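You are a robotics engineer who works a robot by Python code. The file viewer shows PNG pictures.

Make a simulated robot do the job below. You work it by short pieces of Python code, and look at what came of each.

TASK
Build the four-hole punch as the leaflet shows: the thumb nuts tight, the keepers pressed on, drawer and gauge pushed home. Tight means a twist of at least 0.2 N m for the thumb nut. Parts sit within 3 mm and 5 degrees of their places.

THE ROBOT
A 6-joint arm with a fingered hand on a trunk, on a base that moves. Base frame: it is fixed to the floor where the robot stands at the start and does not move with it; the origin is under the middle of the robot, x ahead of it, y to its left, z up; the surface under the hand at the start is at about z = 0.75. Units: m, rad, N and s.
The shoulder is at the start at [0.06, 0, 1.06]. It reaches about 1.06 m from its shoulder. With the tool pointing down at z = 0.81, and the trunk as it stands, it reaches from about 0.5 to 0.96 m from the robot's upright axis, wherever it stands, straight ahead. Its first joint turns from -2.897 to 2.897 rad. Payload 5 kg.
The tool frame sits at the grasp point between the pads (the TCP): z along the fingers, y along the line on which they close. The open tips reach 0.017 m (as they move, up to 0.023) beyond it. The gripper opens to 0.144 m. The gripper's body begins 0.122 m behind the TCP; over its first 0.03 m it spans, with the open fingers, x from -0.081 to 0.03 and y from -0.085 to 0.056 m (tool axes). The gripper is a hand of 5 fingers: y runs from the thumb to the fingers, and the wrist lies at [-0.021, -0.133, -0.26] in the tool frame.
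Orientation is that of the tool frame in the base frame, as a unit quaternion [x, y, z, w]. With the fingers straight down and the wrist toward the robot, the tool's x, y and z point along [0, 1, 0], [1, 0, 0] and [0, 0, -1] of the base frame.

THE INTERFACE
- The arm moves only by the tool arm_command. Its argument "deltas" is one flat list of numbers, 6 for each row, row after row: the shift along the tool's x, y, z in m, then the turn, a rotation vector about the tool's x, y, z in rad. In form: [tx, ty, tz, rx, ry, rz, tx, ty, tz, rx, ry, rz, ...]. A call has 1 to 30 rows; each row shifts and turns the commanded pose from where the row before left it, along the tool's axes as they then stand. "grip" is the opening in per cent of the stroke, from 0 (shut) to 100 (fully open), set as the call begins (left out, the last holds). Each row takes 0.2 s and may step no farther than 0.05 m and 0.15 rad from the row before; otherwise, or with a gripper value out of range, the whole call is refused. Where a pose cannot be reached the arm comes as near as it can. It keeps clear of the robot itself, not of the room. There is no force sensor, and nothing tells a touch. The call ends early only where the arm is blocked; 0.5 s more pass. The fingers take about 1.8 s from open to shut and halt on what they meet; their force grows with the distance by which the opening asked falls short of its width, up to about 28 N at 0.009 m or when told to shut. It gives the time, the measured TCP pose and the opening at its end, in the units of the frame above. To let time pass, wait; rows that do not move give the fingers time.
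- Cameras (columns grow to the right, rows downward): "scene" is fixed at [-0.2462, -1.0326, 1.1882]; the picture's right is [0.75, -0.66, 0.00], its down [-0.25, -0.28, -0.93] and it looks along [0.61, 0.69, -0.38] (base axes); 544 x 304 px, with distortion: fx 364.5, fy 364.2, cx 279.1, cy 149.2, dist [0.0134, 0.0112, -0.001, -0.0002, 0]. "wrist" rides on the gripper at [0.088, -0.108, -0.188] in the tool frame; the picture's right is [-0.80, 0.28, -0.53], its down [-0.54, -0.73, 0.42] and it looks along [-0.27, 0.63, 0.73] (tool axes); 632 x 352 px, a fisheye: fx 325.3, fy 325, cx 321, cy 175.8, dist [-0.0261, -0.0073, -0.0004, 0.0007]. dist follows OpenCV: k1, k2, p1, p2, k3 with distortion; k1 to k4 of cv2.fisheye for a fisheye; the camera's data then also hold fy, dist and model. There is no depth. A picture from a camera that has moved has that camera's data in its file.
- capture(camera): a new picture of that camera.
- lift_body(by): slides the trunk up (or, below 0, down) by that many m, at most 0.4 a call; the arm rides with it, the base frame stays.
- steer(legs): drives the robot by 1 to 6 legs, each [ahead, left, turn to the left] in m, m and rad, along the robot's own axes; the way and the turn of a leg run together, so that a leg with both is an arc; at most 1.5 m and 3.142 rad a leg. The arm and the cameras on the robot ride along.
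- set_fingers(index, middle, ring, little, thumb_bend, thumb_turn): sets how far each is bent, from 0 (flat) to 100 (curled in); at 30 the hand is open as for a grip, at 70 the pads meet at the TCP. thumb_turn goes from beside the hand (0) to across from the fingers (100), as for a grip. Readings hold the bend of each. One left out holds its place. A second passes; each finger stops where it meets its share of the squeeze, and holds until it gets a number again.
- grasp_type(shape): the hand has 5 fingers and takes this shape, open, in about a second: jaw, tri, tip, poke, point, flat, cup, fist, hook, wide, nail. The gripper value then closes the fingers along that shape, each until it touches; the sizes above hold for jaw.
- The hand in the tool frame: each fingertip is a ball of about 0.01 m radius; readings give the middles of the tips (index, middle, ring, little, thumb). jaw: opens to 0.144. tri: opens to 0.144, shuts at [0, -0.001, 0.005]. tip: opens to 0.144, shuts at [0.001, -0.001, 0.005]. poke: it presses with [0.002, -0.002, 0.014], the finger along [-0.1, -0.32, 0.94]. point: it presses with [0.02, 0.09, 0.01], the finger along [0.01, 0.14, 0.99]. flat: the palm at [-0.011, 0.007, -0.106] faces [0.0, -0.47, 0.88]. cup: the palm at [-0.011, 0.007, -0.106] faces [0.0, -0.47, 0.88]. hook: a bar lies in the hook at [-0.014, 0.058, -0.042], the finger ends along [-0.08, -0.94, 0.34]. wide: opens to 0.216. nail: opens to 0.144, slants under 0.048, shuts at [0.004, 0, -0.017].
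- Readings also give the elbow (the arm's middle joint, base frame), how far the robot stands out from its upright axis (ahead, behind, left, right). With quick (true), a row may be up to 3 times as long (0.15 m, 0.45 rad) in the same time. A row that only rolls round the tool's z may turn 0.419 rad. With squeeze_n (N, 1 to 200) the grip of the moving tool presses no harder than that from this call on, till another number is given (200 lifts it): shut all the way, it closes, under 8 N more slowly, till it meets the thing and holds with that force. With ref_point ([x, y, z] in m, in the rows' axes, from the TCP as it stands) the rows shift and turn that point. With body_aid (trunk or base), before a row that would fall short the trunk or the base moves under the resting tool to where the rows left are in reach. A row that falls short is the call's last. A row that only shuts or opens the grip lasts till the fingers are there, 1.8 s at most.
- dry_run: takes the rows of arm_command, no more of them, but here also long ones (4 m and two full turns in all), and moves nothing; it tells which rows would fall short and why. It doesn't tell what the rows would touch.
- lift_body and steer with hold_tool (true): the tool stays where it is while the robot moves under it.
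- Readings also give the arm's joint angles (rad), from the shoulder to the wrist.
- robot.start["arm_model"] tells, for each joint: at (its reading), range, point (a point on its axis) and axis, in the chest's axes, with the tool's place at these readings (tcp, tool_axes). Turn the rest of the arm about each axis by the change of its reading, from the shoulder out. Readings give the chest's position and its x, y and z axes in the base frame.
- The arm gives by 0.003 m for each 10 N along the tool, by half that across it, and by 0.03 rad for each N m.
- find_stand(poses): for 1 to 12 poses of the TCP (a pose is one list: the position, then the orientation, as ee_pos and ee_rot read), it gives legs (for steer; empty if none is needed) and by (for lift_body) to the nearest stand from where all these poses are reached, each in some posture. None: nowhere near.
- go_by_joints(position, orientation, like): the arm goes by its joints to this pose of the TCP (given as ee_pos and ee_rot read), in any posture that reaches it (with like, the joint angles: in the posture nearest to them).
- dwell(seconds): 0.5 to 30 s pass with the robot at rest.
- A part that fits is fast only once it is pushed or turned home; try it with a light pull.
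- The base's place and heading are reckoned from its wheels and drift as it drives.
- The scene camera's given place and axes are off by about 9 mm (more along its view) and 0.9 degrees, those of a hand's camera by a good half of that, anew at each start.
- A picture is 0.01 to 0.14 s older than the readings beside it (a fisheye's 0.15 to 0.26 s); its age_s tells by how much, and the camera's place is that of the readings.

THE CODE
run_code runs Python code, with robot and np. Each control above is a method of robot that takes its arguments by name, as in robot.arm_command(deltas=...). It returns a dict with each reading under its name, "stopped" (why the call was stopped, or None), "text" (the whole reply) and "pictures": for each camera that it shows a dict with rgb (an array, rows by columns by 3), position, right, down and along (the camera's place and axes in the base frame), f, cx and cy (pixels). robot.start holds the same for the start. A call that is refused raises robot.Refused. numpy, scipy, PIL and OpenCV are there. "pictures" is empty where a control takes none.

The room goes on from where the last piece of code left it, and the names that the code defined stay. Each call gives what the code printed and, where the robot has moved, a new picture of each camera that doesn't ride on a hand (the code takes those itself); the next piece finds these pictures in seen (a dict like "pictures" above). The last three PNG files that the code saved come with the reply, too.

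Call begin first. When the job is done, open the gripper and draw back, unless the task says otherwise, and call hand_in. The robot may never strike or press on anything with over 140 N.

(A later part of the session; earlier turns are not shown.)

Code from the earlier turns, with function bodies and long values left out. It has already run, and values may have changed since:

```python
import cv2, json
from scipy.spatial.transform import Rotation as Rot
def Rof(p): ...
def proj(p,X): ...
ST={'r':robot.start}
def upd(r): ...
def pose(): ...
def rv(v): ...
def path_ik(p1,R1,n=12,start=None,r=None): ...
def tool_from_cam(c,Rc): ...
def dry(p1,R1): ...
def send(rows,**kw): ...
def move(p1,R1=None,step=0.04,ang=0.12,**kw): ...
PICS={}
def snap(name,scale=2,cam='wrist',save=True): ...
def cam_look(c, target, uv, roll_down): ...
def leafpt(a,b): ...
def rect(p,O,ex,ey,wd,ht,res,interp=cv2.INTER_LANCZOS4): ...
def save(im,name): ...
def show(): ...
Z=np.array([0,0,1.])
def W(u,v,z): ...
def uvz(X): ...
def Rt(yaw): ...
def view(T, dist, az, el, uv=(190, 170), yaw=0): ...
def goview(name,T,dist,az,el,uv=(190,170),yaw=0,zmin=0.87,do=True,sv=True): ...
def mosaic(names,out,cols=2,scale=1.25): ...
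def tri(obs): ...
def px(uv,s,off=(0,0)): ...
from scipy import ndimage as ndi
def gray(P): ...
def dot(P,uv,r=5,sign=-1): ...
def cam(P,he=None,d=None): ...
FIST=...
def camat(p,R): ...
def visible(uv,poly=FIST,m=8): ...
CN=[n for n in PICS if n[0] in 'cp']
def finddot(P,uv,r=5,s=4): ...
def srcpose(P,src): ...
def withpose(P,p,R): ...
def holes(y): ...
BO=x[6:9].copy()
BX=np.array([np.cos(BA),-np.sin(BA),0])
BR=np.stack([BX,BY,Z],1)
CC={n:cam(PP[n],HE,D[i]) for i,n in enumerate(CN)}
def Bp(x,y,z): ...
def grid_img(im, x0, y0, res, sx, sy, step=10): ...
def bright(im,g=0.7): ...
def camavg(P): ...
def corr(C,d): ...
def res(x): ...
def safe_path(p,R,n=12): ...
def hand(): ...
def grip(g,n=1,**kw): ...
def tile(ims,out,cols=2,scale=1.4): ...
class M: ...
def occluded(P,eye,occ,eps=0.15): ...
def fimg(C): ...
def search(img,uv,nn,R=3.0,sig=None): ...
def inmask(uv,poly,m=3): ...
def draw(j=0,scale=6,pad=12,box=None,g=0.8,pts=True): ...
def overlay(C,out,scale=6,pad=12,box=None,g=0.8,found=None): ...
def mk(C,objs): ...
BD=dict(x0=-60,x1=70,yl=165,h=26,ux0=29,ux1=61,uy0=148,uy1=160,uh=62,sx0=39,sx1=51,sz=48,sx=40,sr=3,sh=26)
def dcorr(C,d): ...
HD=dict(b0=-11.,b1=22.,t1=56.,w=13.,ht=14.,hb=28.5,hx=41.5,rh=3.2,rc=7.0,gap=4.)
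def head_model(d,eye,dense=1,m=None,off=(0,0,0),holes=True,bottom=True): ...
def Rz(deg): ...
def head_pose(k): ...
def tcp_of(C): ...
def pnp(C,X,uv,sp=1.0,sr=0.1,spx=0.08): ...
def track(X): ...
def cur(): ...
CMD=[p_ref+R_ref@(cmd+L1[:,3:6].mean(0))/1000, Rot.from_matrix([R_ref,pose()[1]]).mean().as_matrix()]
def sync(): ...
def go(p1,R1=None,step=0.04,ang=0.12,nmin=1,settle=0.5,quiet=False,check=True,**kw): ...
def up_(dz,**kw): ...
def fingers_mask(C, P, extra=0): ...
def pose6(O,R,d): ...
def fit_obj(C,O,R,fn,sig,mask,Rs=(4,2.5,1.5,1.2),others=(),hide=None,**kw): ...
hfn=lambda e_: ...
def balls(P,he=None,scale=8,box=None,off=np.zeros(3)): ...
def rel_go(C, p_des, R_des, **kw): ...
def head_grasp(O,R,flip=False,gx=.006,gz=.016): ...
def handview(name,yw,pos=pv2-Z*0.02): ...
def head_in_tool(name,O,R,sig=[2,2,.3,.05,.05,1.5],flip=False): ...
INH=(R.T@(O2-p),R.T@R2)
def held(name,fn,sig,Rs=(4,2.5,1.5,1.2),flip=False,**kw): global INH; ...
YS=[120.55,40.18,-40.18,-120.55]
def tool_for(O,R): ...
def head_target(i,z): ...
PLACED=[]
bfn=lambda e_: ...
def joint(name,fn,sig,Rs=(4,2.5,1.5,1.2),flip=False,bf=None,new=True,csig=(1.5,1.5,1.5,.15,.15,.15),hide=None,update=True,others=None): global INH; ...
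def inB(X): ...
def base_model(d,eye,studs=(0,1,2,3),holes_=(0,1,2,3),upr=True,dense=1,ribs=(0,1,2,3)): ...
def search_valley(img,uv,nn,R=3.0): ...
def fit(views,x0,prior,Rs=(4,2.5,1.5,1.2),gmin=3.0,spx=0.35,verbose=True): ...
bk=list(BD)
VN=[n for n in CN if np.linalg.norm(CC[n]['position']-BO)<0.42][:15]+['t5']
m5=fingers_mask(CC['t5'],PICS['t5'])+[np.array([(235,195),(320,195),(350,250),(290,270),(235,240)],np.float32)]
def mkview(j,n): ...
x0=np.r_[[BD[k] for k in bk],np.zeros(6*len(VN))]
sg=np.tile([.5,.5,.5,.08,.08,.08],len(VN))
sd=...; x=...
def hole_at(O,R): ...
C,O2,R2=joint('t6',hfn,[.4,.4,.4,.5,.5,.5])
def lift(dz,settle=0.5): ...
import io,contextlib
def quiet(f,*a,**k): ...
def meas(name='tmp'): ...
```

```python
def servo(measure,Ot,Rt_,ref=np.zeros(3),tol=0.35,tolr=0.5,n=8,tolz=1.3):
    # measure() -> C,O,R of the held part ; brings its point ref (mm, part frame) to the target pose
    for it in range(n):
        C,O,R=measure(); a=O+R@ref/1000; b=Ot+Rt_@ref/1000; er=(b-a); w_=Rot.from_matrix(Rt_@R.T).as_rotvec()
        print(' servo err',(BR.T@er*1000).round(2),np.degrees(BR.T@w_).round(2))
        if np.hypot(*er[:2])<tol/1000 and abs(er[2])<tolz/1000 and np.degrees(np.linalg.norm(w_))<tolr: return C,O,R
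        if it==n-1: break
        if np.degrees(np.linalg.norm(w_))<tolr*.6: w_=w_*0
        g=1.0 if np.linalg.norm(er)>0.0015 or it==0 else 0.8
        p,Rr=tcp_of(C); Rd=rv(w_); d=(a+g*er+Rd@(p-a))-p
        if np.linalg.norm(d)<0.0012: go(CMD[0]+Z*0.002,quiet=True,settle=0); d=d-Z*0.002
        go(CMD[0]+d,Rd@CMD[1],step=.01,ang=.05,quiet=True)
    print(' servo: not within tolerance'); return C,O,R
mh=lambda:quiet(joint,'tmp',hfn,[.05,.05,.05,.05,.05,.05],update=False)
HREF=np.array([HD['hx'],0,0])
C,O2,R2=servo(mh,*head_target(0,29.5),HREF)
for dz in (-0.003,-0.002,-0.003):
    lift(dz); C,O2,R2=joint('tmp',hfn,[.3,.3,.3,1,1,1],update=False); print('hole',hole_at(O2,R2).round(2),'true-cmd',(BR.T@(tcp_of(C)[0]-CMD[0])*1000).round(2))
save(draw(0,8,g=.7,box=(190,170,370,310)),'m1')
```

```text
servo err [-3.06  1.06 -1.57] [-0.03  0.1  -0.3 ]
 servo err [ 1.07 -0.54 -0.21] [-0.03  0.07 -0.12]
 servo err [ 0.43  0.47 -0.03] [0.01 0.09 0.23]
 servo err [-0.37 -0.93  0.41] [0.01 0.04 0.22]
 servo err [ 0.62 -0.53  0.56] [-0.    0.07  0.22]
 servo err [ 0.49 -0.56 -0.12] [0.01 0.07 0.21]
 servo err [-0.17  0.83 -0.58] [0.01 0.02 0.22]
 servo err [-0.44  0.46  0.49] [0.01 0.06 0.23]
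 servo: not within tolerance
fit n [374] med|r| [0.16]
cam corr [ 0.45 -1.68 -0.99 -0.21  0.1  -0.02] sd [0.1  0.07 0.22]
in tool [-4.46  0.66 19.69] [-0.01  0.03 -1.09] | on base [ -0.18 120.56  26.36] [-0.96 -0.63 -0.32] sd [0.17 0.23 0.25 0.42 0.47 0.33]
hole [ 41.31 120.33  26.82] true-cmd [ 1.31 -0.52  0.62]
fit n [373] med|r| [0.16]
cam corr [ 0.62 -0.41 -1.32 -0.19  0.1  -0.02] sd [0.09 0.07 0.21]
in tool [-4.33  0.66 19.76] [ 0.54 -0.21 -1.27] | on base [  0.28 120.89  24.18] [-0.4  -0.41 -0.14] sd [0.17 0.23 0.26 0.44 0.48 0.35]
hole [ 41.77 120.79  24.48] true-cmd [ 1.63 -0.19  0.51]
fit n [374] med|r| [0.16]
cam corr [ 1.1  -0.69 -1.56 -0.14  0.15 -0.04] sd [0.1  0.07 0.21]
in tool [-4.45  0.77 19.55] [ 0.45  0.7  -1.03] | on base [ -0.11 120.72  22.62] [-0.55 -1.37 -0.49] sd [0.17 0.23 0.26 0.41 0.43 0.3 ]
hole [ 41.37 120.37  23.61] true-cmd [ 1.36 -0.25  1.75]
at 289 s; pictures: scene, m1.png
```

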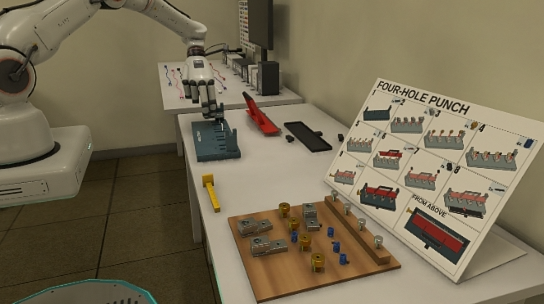

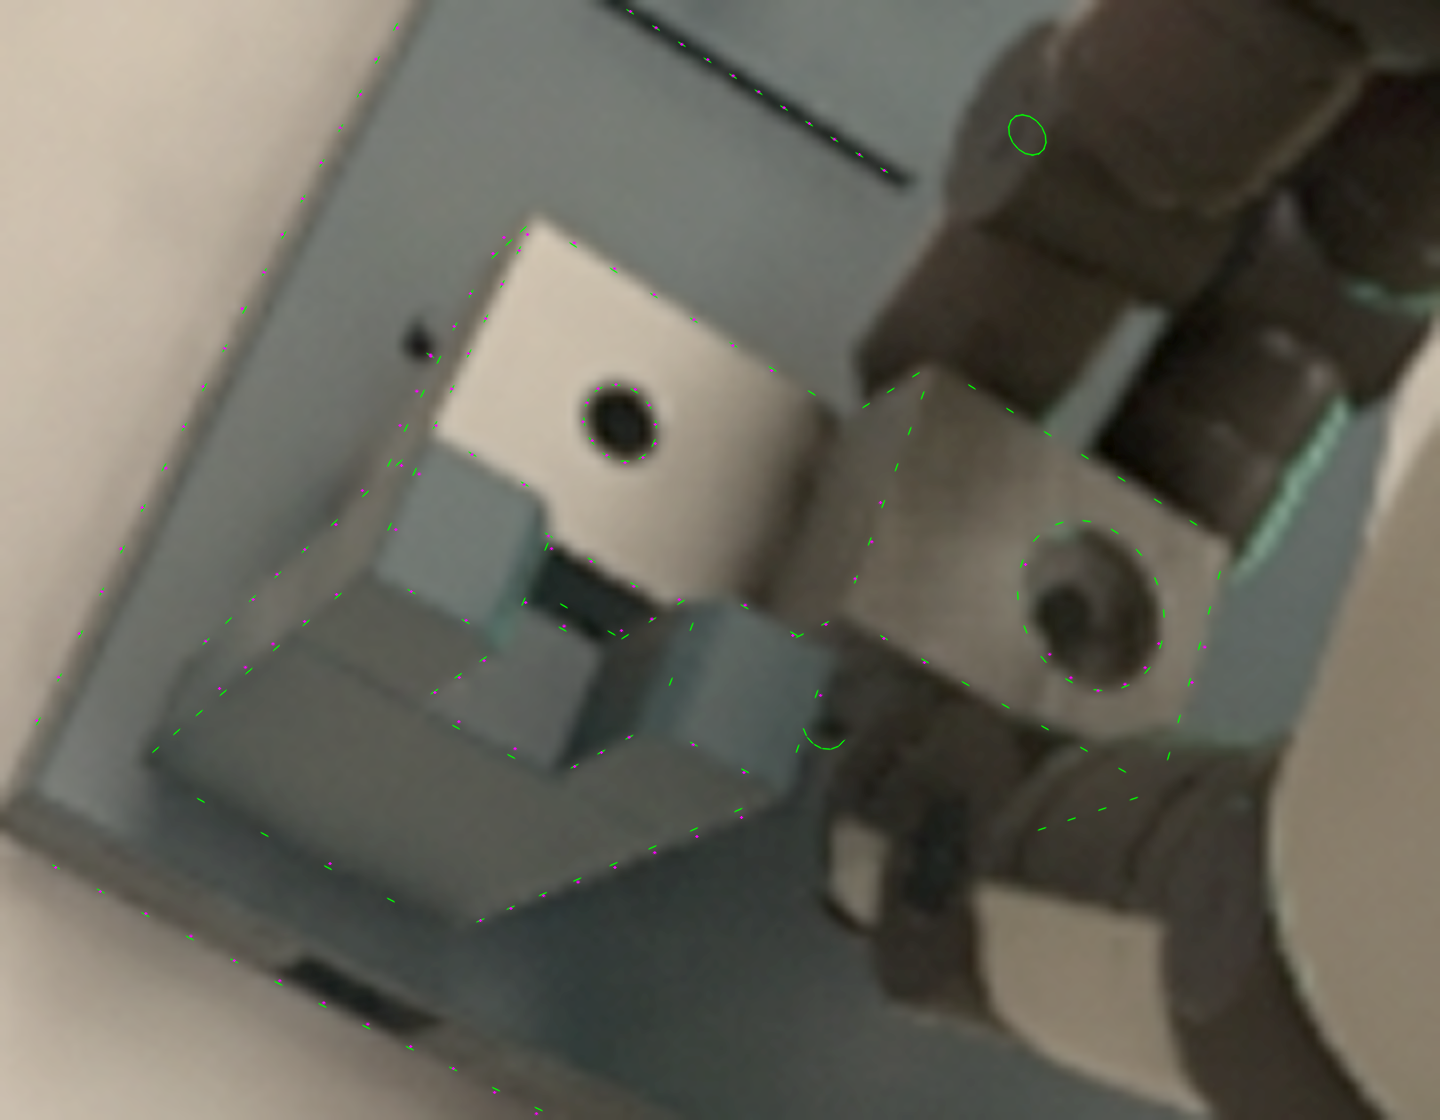

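```python
def hstat():
    C,O2,R2=quiet(joint,'tmp',hfn,[.3,.3,.3,1,2,1],update=False); p,R=tcp_of(C)
    print('hole',hole_at(O2,R2).round(2),'org',inB(O2).round(2),'rot',np.degrees(Rot.from_matrix(BR.T@R2).as_rotvec()).round(2),'true-cmd',(BR.T@(p-CMD[0])*1000).round(2)); return C,O2,R2
lift(-0.001); hstat(); c0=CMD[0].copy()
for dx,dy in ((1,0),(0,1),(-1,0),(0,-1),(0,0)):
    go(c0+BR@np.array([dx,dy,0])*0.001,quiet=True); print(dx,dy,end=' '); hstat()
```

```text
hole [ 41.18 120.31  23.54] org [ -0.26 120.73  21.63] rot [-0.48 -2.62 -0.6 ] true-cmd [ 1.02 -0.21  1.82]
1 0 hole [ 41.38 120.56  23.83] org [ -0.06 120.59  21.81] rot [-0.55 -2.78 -0.05] true-cmd [ 0.65 -0.4   1.88]
go err [ 0.2 -1.4  3.7] [-0.18  0.05 -0.51]
0 1 hole [ 41.38 120.43  23.59] org [ -0.05 121.26  21.68] rot [-0.76 -2.63 -1.17] true-cmd [ 1.46 -0.69  1.87]
-1 0 hole [ 40.87 120.6   21.13] org [ -0.61 120.75  20.1 ] rot [-0.62 -1.41 -0.21] true-cmd [ 1.78 -0.36  0.36]
0 -1 hole [ 41.48 119.51  20.45] org [ -0.01 119.66  19.64] rot [-0.73 -1.1  -0.22] true-cmd [ 1.51 -0.43 -0.09]
0 0 hole [ 41.6  120.4   20.96] org [  0.12 121.    20.23] rot [-0.68 -1.   -0.83] true-cmd [ 1.41 -0.09  0.48]
at 295 s; pictures: scene
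```

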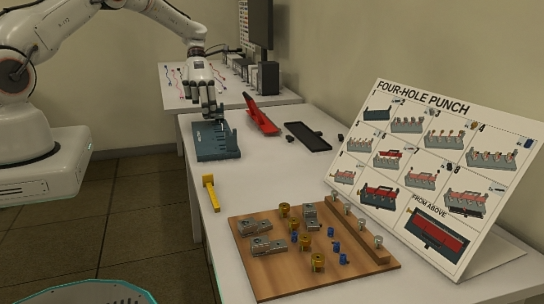

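```python
C,O2,R2=joint('tmp',hfn,[.3,.3,.3,1,2,1])
p,R=tool_for(*head_target(0,18)); rel_go(C,p-BX*0.0003,R,step=.01); hstat()
for dz in (-0.005,-0.005,-0.004,-0.003):
    lift(dz); C,O2,R2=hstat()
save(draw(0,8,g=.7,box=(190,170,370,310)),'m1')
```

```text
fit n [369] med|r| [0.16]
cam corr [ 0.81 -0.73 -2.21 -0.17  0.08 -0.01] sd [0.09 0.07 0.2 ]
in tool [-4.21  0.63 19.67] [ 0.27  0.51 -0.59] | on base [  0.15 121.    20.24] [-0.69 -1.09 -0.8 ] sd [0.19 0.22 0.26 0.41 0.53 0.35]
go err [ 1.4 -1.3  2.8] [-0.09 -0.07 -0.  ]
hole [ 41.67 120.48  18.75] org [  0.18 120.24  18.63] rot [-0.27 -0.17  0.33] true-cmd [ 2.1  -0.29  1.17]
hole [ 41.65 120.5   13.06] org [  0.16 120.14  13.01] rot [-0.16 -0.08  0.5 ] true-cmd [ 2.16 -0.53  0.57]
hole [ 41.62 120.34   8.32] org [  0.13 120.07   8.03] rot [ 0.39 -0.41  0.36] true-cmd [ 2.12 -0.64  0.61]
hole [ 41.61 120.35   5.16] org [  0.12 120.08   4.92] rot [ 0.53 -0.33  0.37] true-cmd [ 2.14 -0.62  1.46]
hole [ 41.57 120.32   2.33] org [  0.08 120.04   2.15] rot [ 0.25 -0.23  0.39] true-cmd [ 2.14 -0.64  1.69]
at 301 s; pictures: scene, m1.png
```

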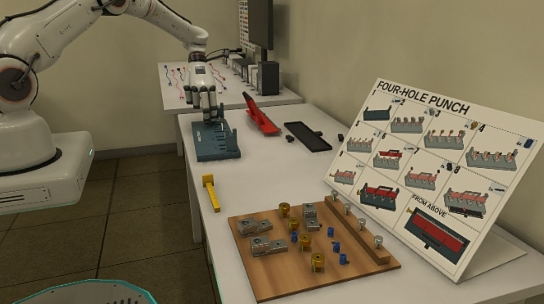

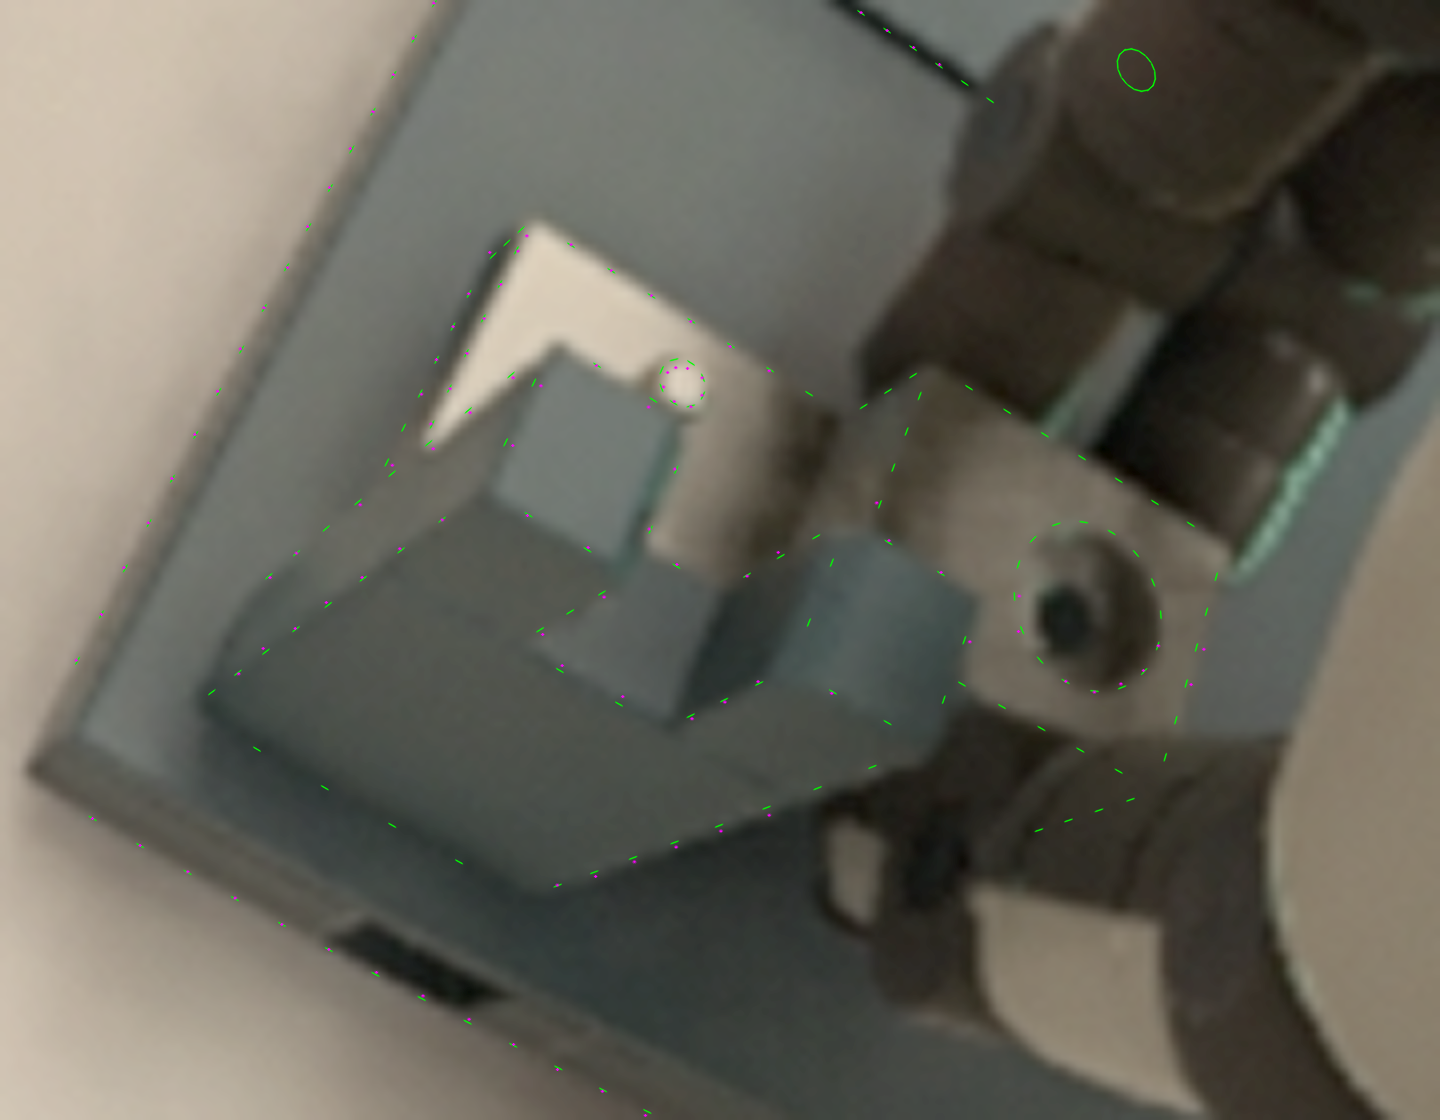

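```python
for dz in (-0.002,-0.0015):
    lift(dz); C,O2,R2=hstat()
grip(22); upd(robot.dwell(seconds=.5)); hand()
TR=lambda:ST['r']['trunk travel left (down, up)']
print(TR()); lift(TR()[1]-0.121); 
up_(0.03,step=.01)
P=snap('t7',save=False); C=joint('t7',None,None,new=False,others=[(*head_target(0,0),hfn)])
O2,R2,x,sd=fit_obj(C,*head_target(0,0),hfn,[1,1,1,1,1,1],fingers_mask(C,P),others=[(BO,BR,bfn)]); print(inB(O2),x,sd)
save(draw(0,6,g=.7,box=(170,140,370,330)),'m1')
```

```text
hole [ 41.7  120.13   0.95] org [  0.21 119.72   0.6 ] rot [ 0.49 -0.48  0.56] true-cmd [ 2.21 -0.91  2.06]
hole [ 41.61 119.75  -1.25] org [  0.12 119.59  -1.45] rot [ 0.21 -0.28  0.22] true-cmd [ 2.04 -1.06  1.53]
tri 0.0302 [61.0, 61.0, 95.0, 96.0, 62.0, 100.0] [[12.6, 25.7, 5.6], [-13.3, 25.6, 6.3], [-35.8, -11.0, -79.4], [-51.6, -11.1, -88.0], [-0.4, -28.4, 4.2]]
[-0.44, 0.15]
go err [-0.5 -2.1  2.2] [ 0.27  0.43 -0.12]
fit n [378] med|r| [0.14]
cam corr [ 0.97 -1.05 -1.97 -0.15  0.02 -0.07] sd [0.11 0.06 0.24]
fit n [377] med|r| [0.14]
[  0.1364 120.5628  -0.6619] [ 0.4431  0.0128 -0.6619 -0.119   0.1523 -0.4182] [0.2662 0.4094 0.6757 0.6035 0.713  0.4082]
at 308 s; pictures: scene, m1.png
```

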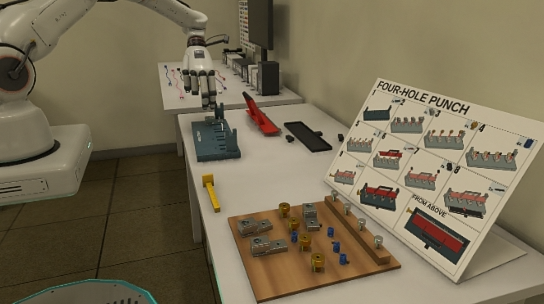

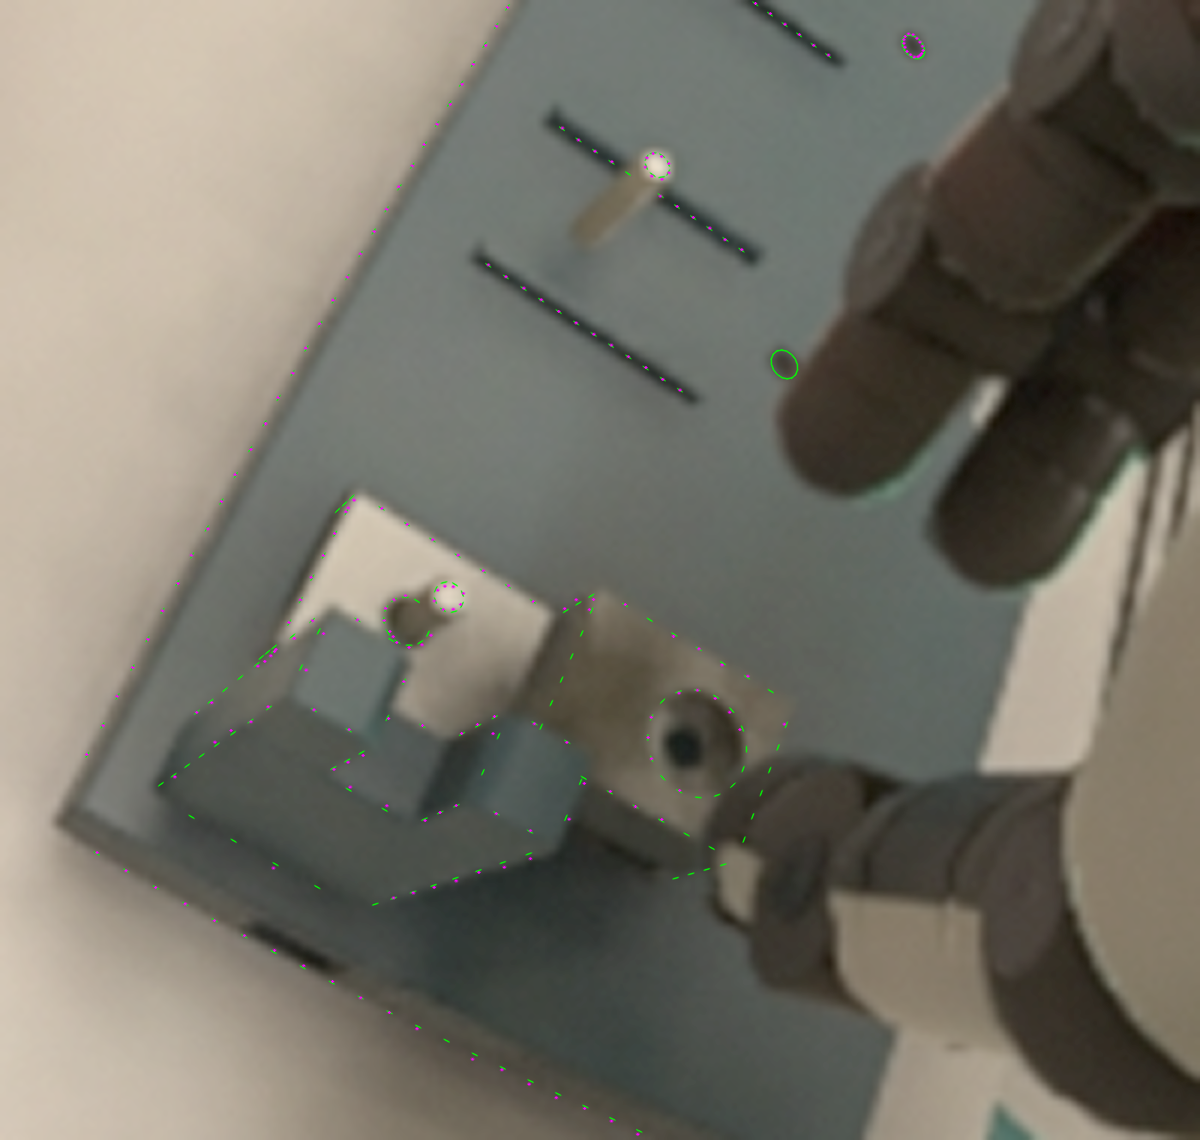

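```python
PLACED.append((*head_target(0,-1.0),hfn))
def pick_head(k,flip=False,gx=.005):
    global INH
    O,Rh=head_pose(k); pg,Rg=head_grasp(O,Rh,flip,gx)
    go(np.r_[pg[:2],0.95],Rg); grip(23); go(pg+Z*0.04,Rg)
    P=snap('t1',save=False); C=camavg(P); mask=fingers_mask(C,P)
    O2,R2,x,sd=fit_obj(C,O,Rh,hfn,[2,2,.3,.05,.05,3],mask,Rs=(5,4,2.5,1.5,1.2)); print(x)
    pg,Rg=head_grasp(O2,R2,flip,gx); rel_go(C,pg,Rg,step=0.01)
    C,O2,R2=head_in_tool('t2',O2,R2,flip=flip); hand(); im0=draw(0,5,pad=30)
    pg,Rg=head_grasp(O2,R2,flip,gx); p,R=tcp_of(C); d=pg-p
    assert abs(d[2])<0.003, d
    if np.hypot(*d[:2])>0.0009: go(CMD[0]+d*[1,1,0],quiet=True)
    grip(0,squeeze_n=20); upd(robot.dwell(seconds=.5)); hand()
    C,O2,R2=head_in_tool('t3',O2,R2,flip=flip); p,R=tcp_of(C); INH=(R.T@(O2-p),R.T@R2)
    up_(0.025,step=.005); held('t4',hfn,[.5,.5,.5,1.5,1.5,1.5],flip=flip); hand()
    tile([im0,draw(0,5,pad=30)],'m1',scale=1)
up_(0.10); go(W(0.38,-0.2,0.95),Rt(-90))
pick_head(1)
```

```text
go err [ 0.  -0.9  2.7] [ 0.24  0.32 -0.  ]
go err [ 1.1 -0.4  1.4] [ 0.11 -0.02 -0.04]
go err [-3.8  2.6  3.2] [ 0.47 -0.01 -0.23]
go err [-4.1  2.2  1.5] [ 0.47 -0.01 -0.23]
fit n [84] med|r| [0.18]
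[ 0.8376 -5.2933  0.1223  0.0045 -0.0087  3.8781]
go err [-2.3  0.1 -0.2] [ 0.64  0.04 -0.21]
fit n [67] med|r| [0.19]
head in tool [-6.38 -0.83 20.55] [-0.07  0.14 -0.05] sd [0.09 0.19 0.25 0.05 0.05 0.22]
tri 0.0312 [61.0, 61.0, 95.0, 96.0, 62.0, 100.0] [[12.4, 25.9, 4.8], [-13.3, 25.6, 6.3], [-35.8, -11.0, -79.4], [-51.6, -11.1, -88.0], [0.2, -26.9, 4.5]]
tri 0.0233 [65.0, 65.0, 98.0, 100.0, 63.0, 100.0] [[12.0, 19.5, 4.9], [-13.4, 19.1, 5.4], [-35.0, -10.3, -85.2], [-51.3, -9.9, -94.4], [0.2, -22.2, 3.8]]
fit n [60] med|r| [0.2]
head in tool [-4.48  0.62 20.82] [-0.05  0.28 -0.99] sd [0.09 0.23 0.27 0.05 0.05 0.29]
go err [-3.3  2.7  0.7] [ 0.67  0.16 -0.21]
fit n [56] med|r| [0.15]
in tool [-4.59  0.44 20.56] rot [ 0.81  0.27 -1.25] sd [0.16 0.31 0.38 0.54 0.48 0.32]
tri 0.0232 [65.0, 65.0, 100.0, 100.0, 63.0, 100.0] [[12.0, 19.5, 4.9], [-13.4, 19.1, 5.4], [-35.2, -5.9, -92.6], [-51.6, -7.3, -100.2], [0.2, -22.2, 3.8]]
at 326 s; pictures: scene, m1.png
```

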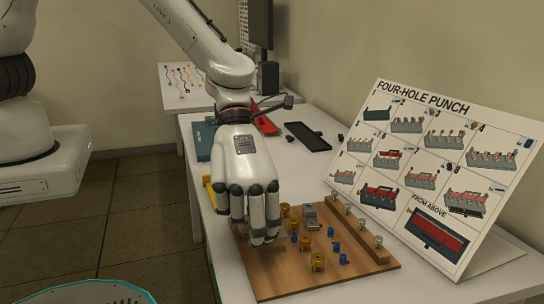

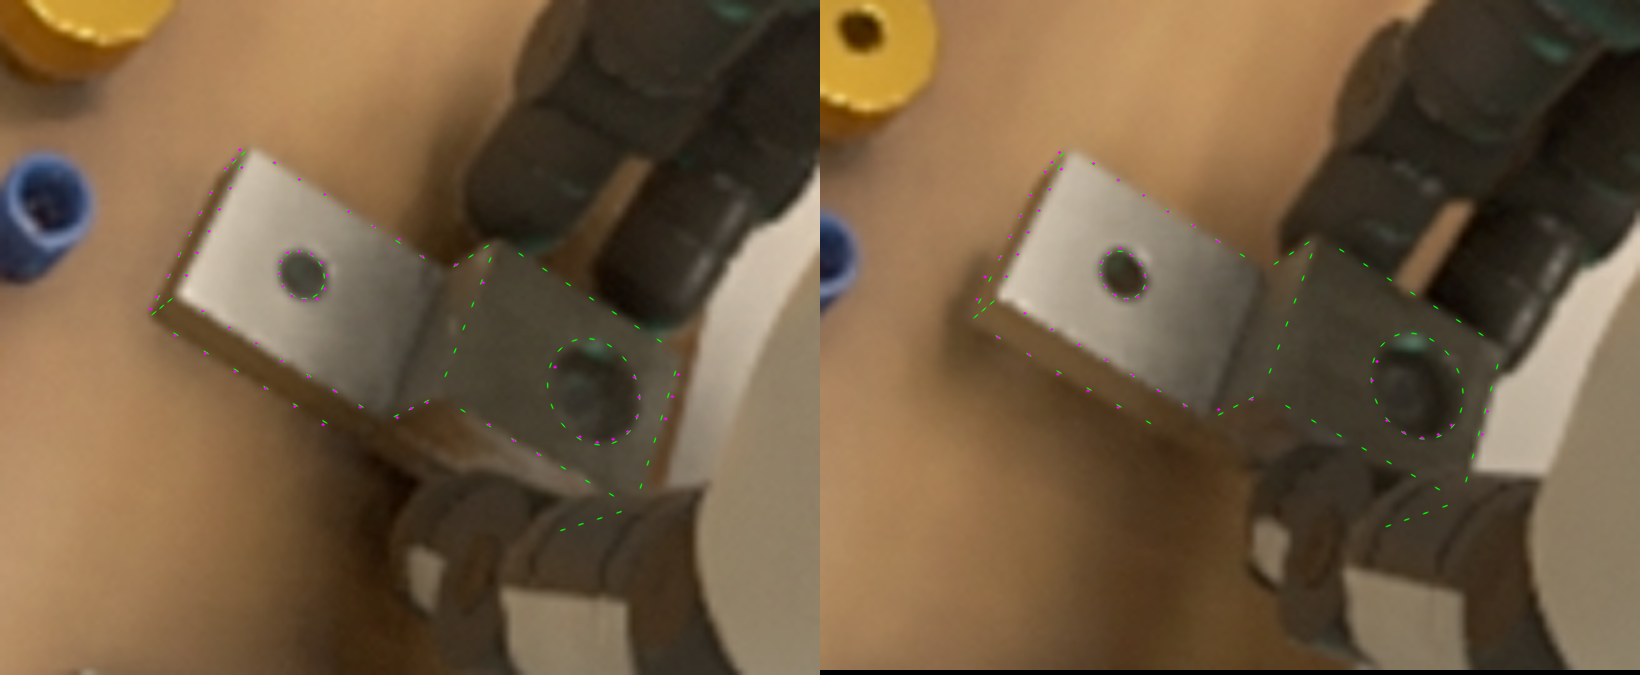

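```python
def blend(g=0.7):
    p,R=pose(); CMD[0]=CMD[0]+g*(p-CMD[0]); CMD[1]=rv(g*Rot.from_matrix(R@CMD[1].T).as_rotvec())@CMD[1]
def far(p,R=None,**kw): r=go(p,R,**kw); blend(); return r
FL=False
def hstat():
    C,O2,R2=quiet(joint,'tmp',hfn,[.3,.3,.3,1,2,1],update=False); p,R=tcp_of(C)
    print('hole',hole_at(O2,R2).round(2),'org',inB(O2).round(2),'rot',np.degrees(Rot.from_matrix(BR.T@R2).as_rotvec()).round(2),'true-cmd',(BR.T@(p-CMD[0])*1000).round(2)); return C,O2,R2
def engage_head(i,flip=False,off=(-0.2,-0.2)):
    O,R=head_target(i,40); far(*tool_for(O+Z*.07,R)); go(*tool_for(O,R))
    joint('t5',hfn,[.6,.6,.6,1,1,1],flip=flip); joint('t5',hfn,[.6,.6,.6,1,1,1],flip=flip)
    O,R=head_target(i,28.5); O=O+BR@np.r_[off,0]/1000
    C,O2,R2=servo(mh,O,R,HREF,tol=.45,n=6); z0=hole_at(O2,R2)[2]
    lift((24.5-z0)/1000); hstat(); lift(-0.0035); C,O2,R2=hstat(); c0=CMD[0].copy()
    for dx,dy in ((-1,0),(0,-1),(1,0),(0,1),(-1.3,1),(-1.3,-1.3),(1.3,-1.3),(1.3,1.3)):
        if hole_at(O2,R2)[2]<22.3: return True
        go(c0+BR@np.array([dx,dy,0])*0.001,quiet=True); print(dx,dy,end=' '); C,O2,R2=hstat()
    return hole_at(O2,R2)[2]<22.3
up_(0.14); far(W(0.38,-0.2,0.95),Rt(-90))
print(engage_head(1)); save(draw(0,8,g=.7,box=(190,170,370,310)),'m1')
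```

```text
go err [-3.3  3.  -0.2] [ 0.44  0.21 -0.21]
go err [1.7 3.3 0.9] [ 0.27  0.18 -0.04]
go err [-1.4 -1.6 -0.3] [ 0.12  0.33 -0.29]
go err [0.5 1.7 0.7] [-0.22 -0.06 -0.18]
fit n [345] med|r| [0.14]
cam corr [ 1.3  -1.34 -1.6  -0.2  -0.06  0.03] sd [0.1  0.06 0.23]
in tool [-4.36  0.1  20.82] [-0.07  0.19 -1.67] | on base [ 1.33 41.39 39.23] [-1.26 -0.17  0.23] sd [0.2  0.31 0.4  0.44 0.51 0.32]
fit n [346] med|r| [0.13]
cam corr [ 1.31 -1.33 -1.55 -0.19 -0.06  0.02] sd [0.1  0.06 0.23]
in tool [-4.29  0.14 20.94] [-0.2   0.41 -1.74] | on base [ 1.4  41.36 39.17] [-1.39 -0.39  0.3 ] sd [0.2  0.3  0.4  0.44 0.52 0.32]
 servo err [ -1.93  -1.6  -10.95] [ 1.39  0.39 -0.3 ]
 servo err [ 0.82  0.47 -0.55] [-0.36  0.25 -0.32]
 servo err [-0.31  1.26  0.9 ] [ 0.23 -0.04  0.18]
 servo err [-0.74 -0.4   1.07] [ 0.24 -0.05  0.19]
 servo err [-0.52  0.56 -0.38] [-0.3   0.08 -0.3 ]
 servo err [ 0.45  0.65 -1.6 ] [ 0.24 -0.18  0.18]
 servo: not within tolerance
hole [40.76 39.52 23.87] org [-0.73 39.64 24.35] rot [ 0.37  0.67 -0.16] true-cmd [ 1.78 -1.36 -0.27]
hole [40.82 39.61 20.93] org [-0.66 39.79 21.46] rot [ 0.35  0.73 -0.25] true-cmd [ 1.85 -1.27  0.35]
True
at 346 s; pictures: scene, m1.png
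```

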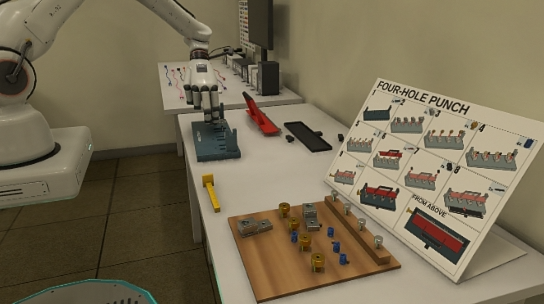

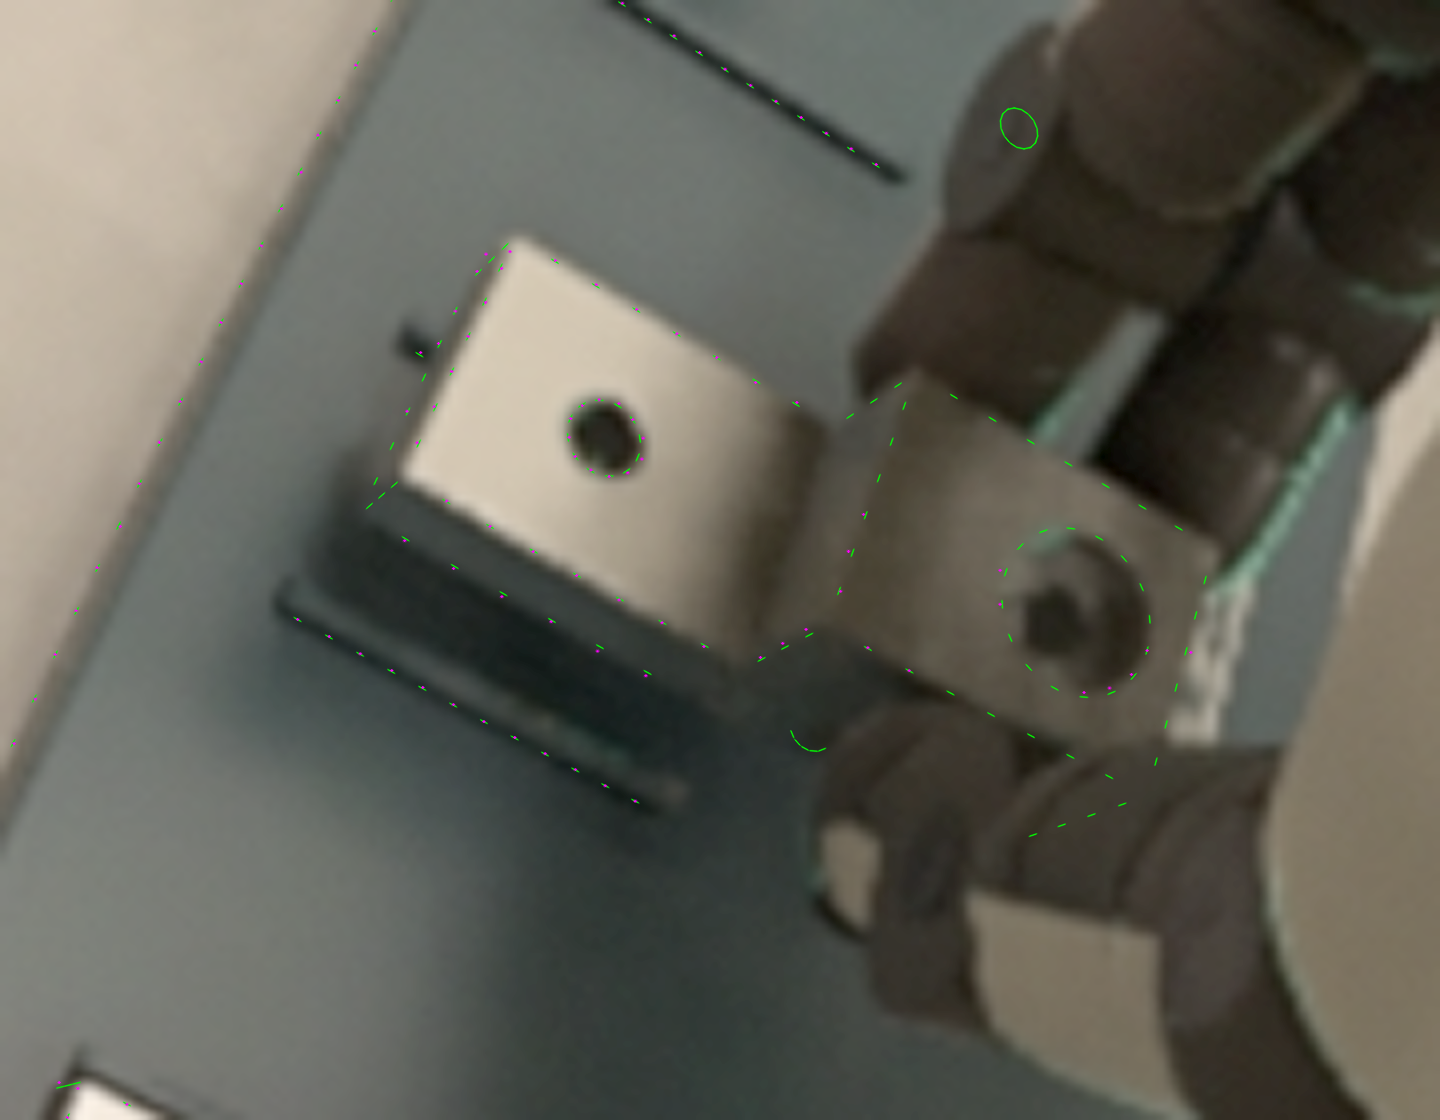

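```python
def trunk_home():
    d=TR()[1]-0.121
    if abs(d)>0.001: lift(d)
def seat_head(i,flip=False):
    C,O2,R2=hstat()
    for zt in (15,8,3,-0.5,-2.3):
        z=hole_at(O2,R2)[2]; lift(max(zt-z,-8)/1000); C,O2,R2=hstat()
        if zt>0 and hole_at(O2,R2)[2]-max(zt,z-8)>1.6: print('JAM'); return False
    if hole_at(O2,R2)[2]>0.3: print('HIGH'); return False
    grip(22); upd(robot.dwell(seconds=.5)); trunk_home(); up_(0.03,step=.01)
    P=snap('t7',save=False); C=joint('t7',None,None,new=False,others=PLACED+[(*head_target(i,-1),hfn)])
    O2,R2,x,sd=fit_obj(C,*head_target(i,-1),hfn,[1,1,1,1,1,1],fingers_mask(C,P),others=[(BO,BR,bfn)]); print(inB(O2),x,sd)
    save(draw(0,6,g=.7,box=(170,140,420,330)),'m1'); PLACED.append((*head_target(i,-1.0),hfn)); return True
print(seat_head(1))
```

```text
hole [40.84 39.65 20.97] org [-0.65 39.78 21.47] rot [ 0.44  0.68 -0.17] true-cmd [ 1.84 -1.27  0.33]
hole [40.65 39.1  14.44] org [-0.83 39.27 15.15] rot [ 0.24  0.97 -0.25] true-cmd [ 1.67 -1.7  -0.01]
hole [40.8  38.84  8.  ] org [-0.67 39.42  8.82] rot [ 0.13  1.14 -0.81] true-cmd [ 1.63 -1.57  0.11]
hole [40.98 38.97  3.19] org [-0.49 39.52  3.89] rot [ 0.23  0.97 -0.76] true-cmd [ 1.7  -1.4   0.16]
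hole [40.48 39.17 -0.6 ] org [-1.   39.58  0.17] rot [-0.1   1.07 -0.56] true-cmd [ 1.3  -1.25  0.07]
hole [40.94 38.99 -1.3 ] org [-0.55 39.45 -0.91] rot [-0.41  0.54 -0.63] true-cmd [ 1.69 -1.32  0.65]
go err [-0.3 -2.3  1.3] [-0.31 -0.13  0.07]
fit n [336] med|r| [0.19]
cam corr [ 0.16 -0.91 -1.89 -0.27 -0.08  0.05] sd [0.11 0.07 0.23]
fit n [288] med|r| [0.14]
[ 0.0297 40.2568 -0.9676] [ 0.3363  0.0768  0.0324 -0.3503 -0.4185 -0.7898] [0.2515 0.3731 0.6469 0.5137 0.6408 0.3126]
True
at 357 s; pictures: scene, m1.png
```

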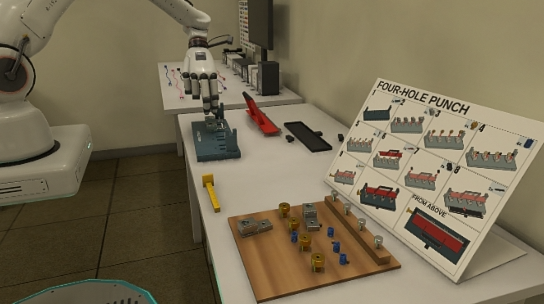

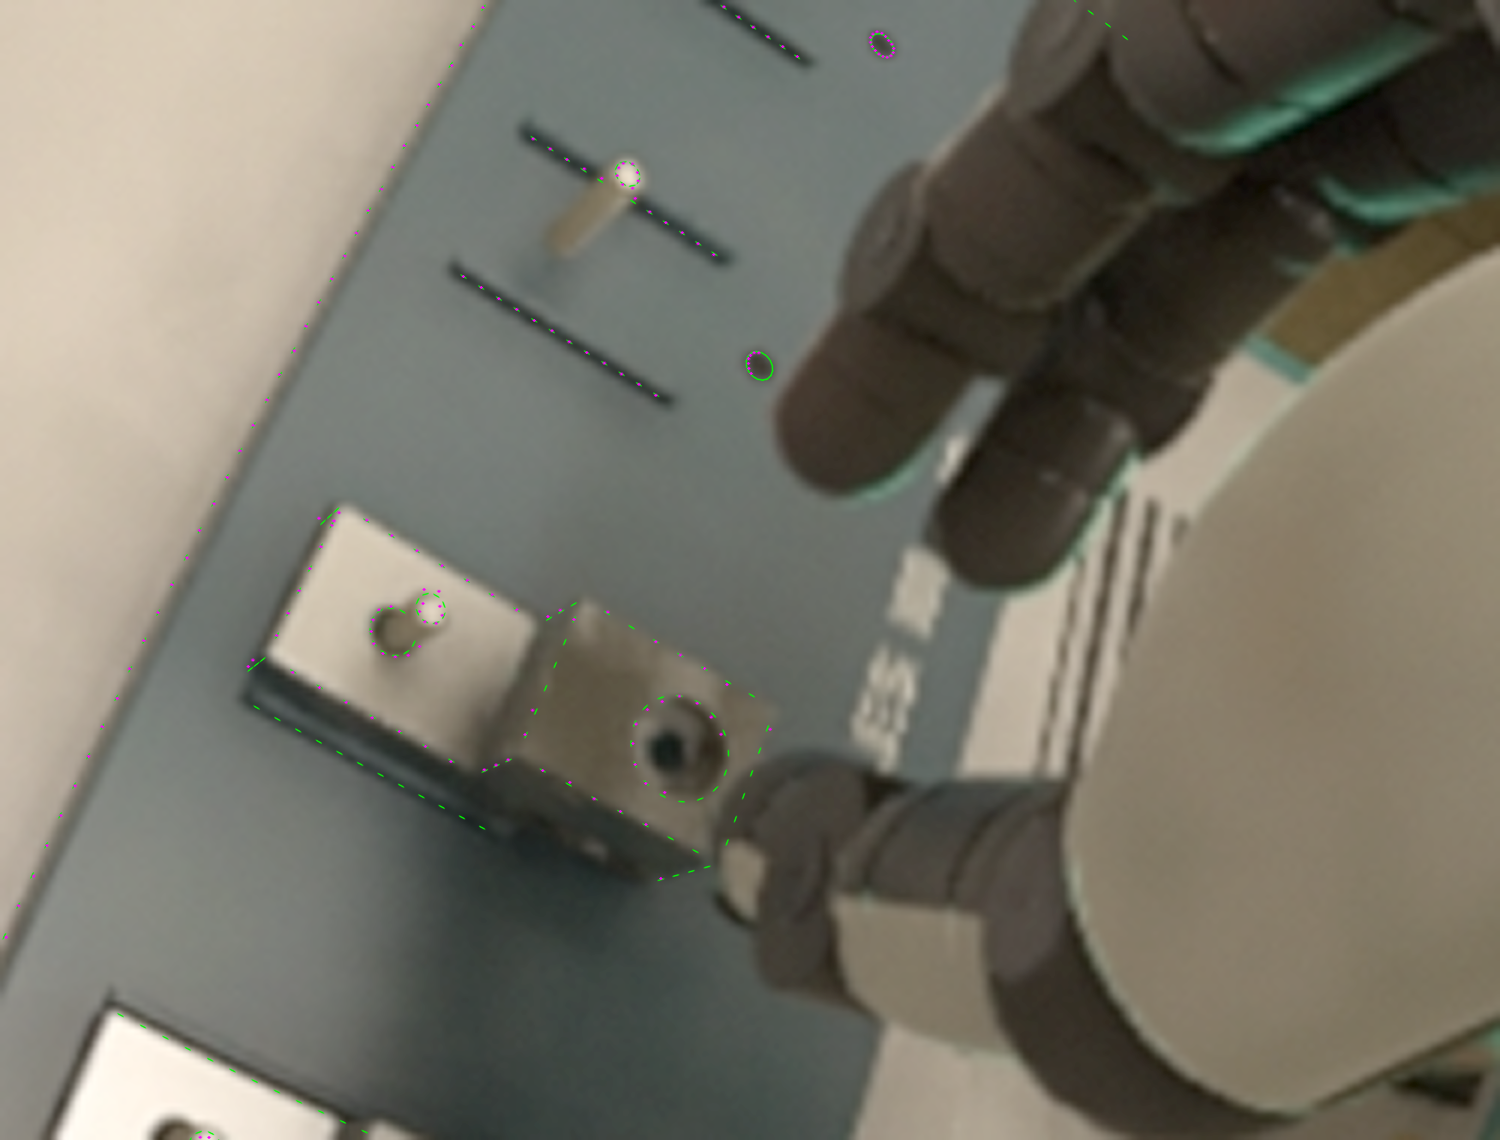

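```python
up_(0.10); far(W(0.38,-0.2,0.95),Rt(-90))
pick_head(0)
```

```text
go err [ 1.7 -0.3  2.7] [-0.31 -0.13  0.07]
go err [-1.2 -3.1 -0.1] [-0.05 -0.22 -0.27]
go err [ 1.8  0.5 -1.4] [-0.03 -0.23  0.22]
go err [ 1.6  0.4 -0.8] [-0.03 -0.23  0.22]
fit n [76] med|r| [0.15]
[-0.5009 -0.2606  0.0972  0.0013 -0.0075 -0.1282]
go err [3.1 2.4 1.9] [ 0.04 -0.32  0.09]
fit n [70] med|r| [0.19]
head in tool [-5.88  2.22 23.54] [-0.09 -0.08 -0.61] sd [0.09 0.18 0.24 0.05 0.05 0.2 ]
tri 0.033 [61.0, 61.0, 95.0, 96.0, 61.0, 100.0] [[13.2, 25.9, 5.0], [-12.2, 27.0, 5.9], [-35.2, -9.8, -78.7], [-52.0, -12.1, -88.3], [-0.1, -28.5, 4.5]]
tri 0.0215 [66.0, 66.0, 99.0, 100.0, 63.0, 100.0] [[11.6, 17.1, 5.2], [-13.3, 18.4, 4.7], [-34.7, -9.8, -87.0], [-51.5, -9.7, -95.3], [-1.0, -23.8, 4.0]]
fit n [62] med|r| [0.2]
head in tool [-4.77 -2.11 22.16] [-0.08 -0.04 -1.06] sd [0.09 0.25 0.26 0.05 0.05 0.3 ]
go err [-0.1  1.1 -0.6] [ 0.06 -0.21 -0.03]
fit n [62] med|r| [0.15]
in tool [-4.79 -2.37 22.11] rot [ 0.9   0.34 -1.51] sd [0.16 0.28 0.36 0.46 0.48 0.28]
tri 0.0203 [66.0, 66.0, 100.0, 100.0, 63.0, 100.0] [[11.6, 17.1, 5.2], [-13.3, 18.4, 4.7], [-34.8, -6.2, -93.4], [-52.1, -7.1, -100.2], [-1.0, -23.8, 4.0]]
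at 374 s; pictures: scene, m1.png
```

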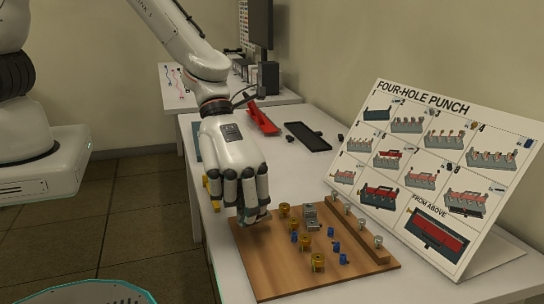

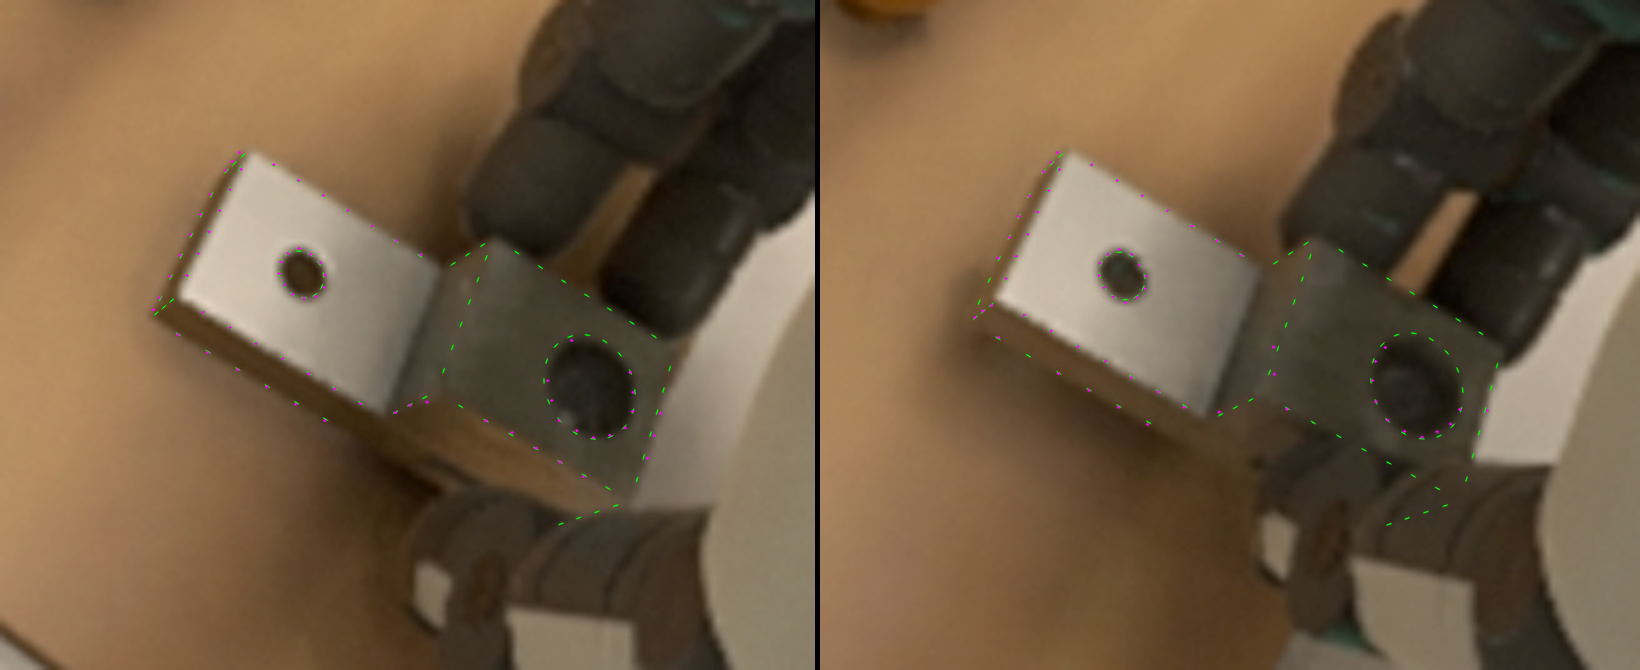

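```python
up_(0.14); far(W(0.38,-0.2,0.95),Rt(-90))
ok=engage_head(2,off=(-.3,-.6)); print(ok)
if ok: print(seat_head(2))
```

```text
go err [4.2 1.3 1.9] [ 0.06 -0.21 -0.03]
go err [2.1 1.7 1.2] [-0.18 -0.31  0.43]
go err [0.  3.9 1. ] [ 0.36  0.06 -0.26]
go err [ 1.8 -1.7 -1. ] [-0.22  0.09  0.21]
fit n [255] med|r| [0.15]
cam corr [ 0.86 -1.46 -0.42 -0.02 -0.07 -0.03] sd [0.09 0.08 0.22]
in tool [-4.49 -2.55 22.67] [ 1.21  0.65 -1.77] | on base [  4.07 -40.73  38.36] [ 0.02 -0.42  0.5 ] sd [0.22 0.3  0.39 0.43 0.55 0.31]
fit n [254] med|r| [0.16]
cam corr [ 0.85 -1.46 -0.46 -0.05 -0.07 -0.03] sd [0.09 0.08 0.22]
in tool [-4.31 -2.49 22.99] [ 1.22  1.24 -1.93] | on base [  4.23 -40.81  37.99] [ 0.   -1.01  0.67] sd [0.21 0.29 0.38 0.46 0.52 0.3 ]
 servo err [ -4.83  -0.45 -10.22] [-0.01  1.02 -0.67]
go err [ 0.8 -3.3  0.5] [-0.23  0.01 -0.2 ]
 servo err [ 0.96  2.33 -0.56] [-0.04  0.02  0.33]
 servo err [ 0.95 -0.02  0.01] [ 0.05 -0.08 -0.15]
go err [ 1.3 -3.5 -0. ] [-0.3   0.    0.08]
 servo err [-1.17  0.38 -0.18] [ 0.05 -0.05 -0.15]
go err [ 0.3 -3.5  1.2] [-0.3   0.    0.08]
 servo err [1.31 1.38 0.84] [ 0.04 -0.05 -0.15]
go err [-1.2 -3.7  0.6] [-0.3   0.    0.08]
 servo err [-0.04 -0.11 -0.21] [ 0.02 -0.05 -0.14]
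hole [ 40.45 -40.45  24.72] org [ -1.04 -40.44  24.81] rot [-0.76  0.14 -0.01] true-cmd [ 1.51 -4.12 -0.75]
hole [ 40.45 -40.37  20.78] org [ -1.04 -40.24  21.1 ] rot [-0.87  0.44 -0.18] true-cmd [ 1.61 -3.92 -0.96]
True
hole [ 40.45 -40.37  20.8 ] org [ -1.04 -40.22  21.12] rot [-0.81  0.43 -0.2 ] true-cmd [ 1.61 -3.93 -0.94]
hole [ 40.55 -40.6   15.79] org [ -0.93 -40.8   15.73] rot [-1.32 -0.09  0.27] true-cmd [ 1.7  -4.57 -0.55]
hole [ 40.42 -40.08   7.14] org [ -1.06 -40.61   7.7 ] rot [-0.85  0.77  0.75] true-cmd [ 1.66 -4.28 -0.77]
hole [ 40.33 -39.99   3.19] org [ -1.15 -40.44   3.75] rot [-1.14  0.77  0.64] true-cmd [ 1.57 -4.03 -0.58]
hole [ 40.76 -40.     0.06] org [ -0.73 -40.5   -0.  ] rot [-0.78 -0.08  0.69] true-cmd [ 1.7  -4.06 -0.66]
hole [ 41.06 -40.32  -0.76] org [ -0.43 -40.72  -1.04] rot [-0.37 -0.39  0.56] true-cmd [ 1.95 -4.2   0.57]
go err [ 0.4 -2.7  0.9] [-0.3   0.    0.08]
fit n [264] med|r| [0.17]
cam corr [-0.25 -0.62 -0.55 -0.09 -0.06  0.03] sd [0.11 0.09 0.2 ]
fit n [223] med|r| [0.15]
[ -0.2188 -40.2917  -0.8809] [ 0.0879 -0.1117  0.1191 -0.3139 -0.4706  0.21  ] [0.2703 0.3532 0.607  0.5019 0.645  0.3047]
True
at 403 s; pictures: scene, m1.png
```

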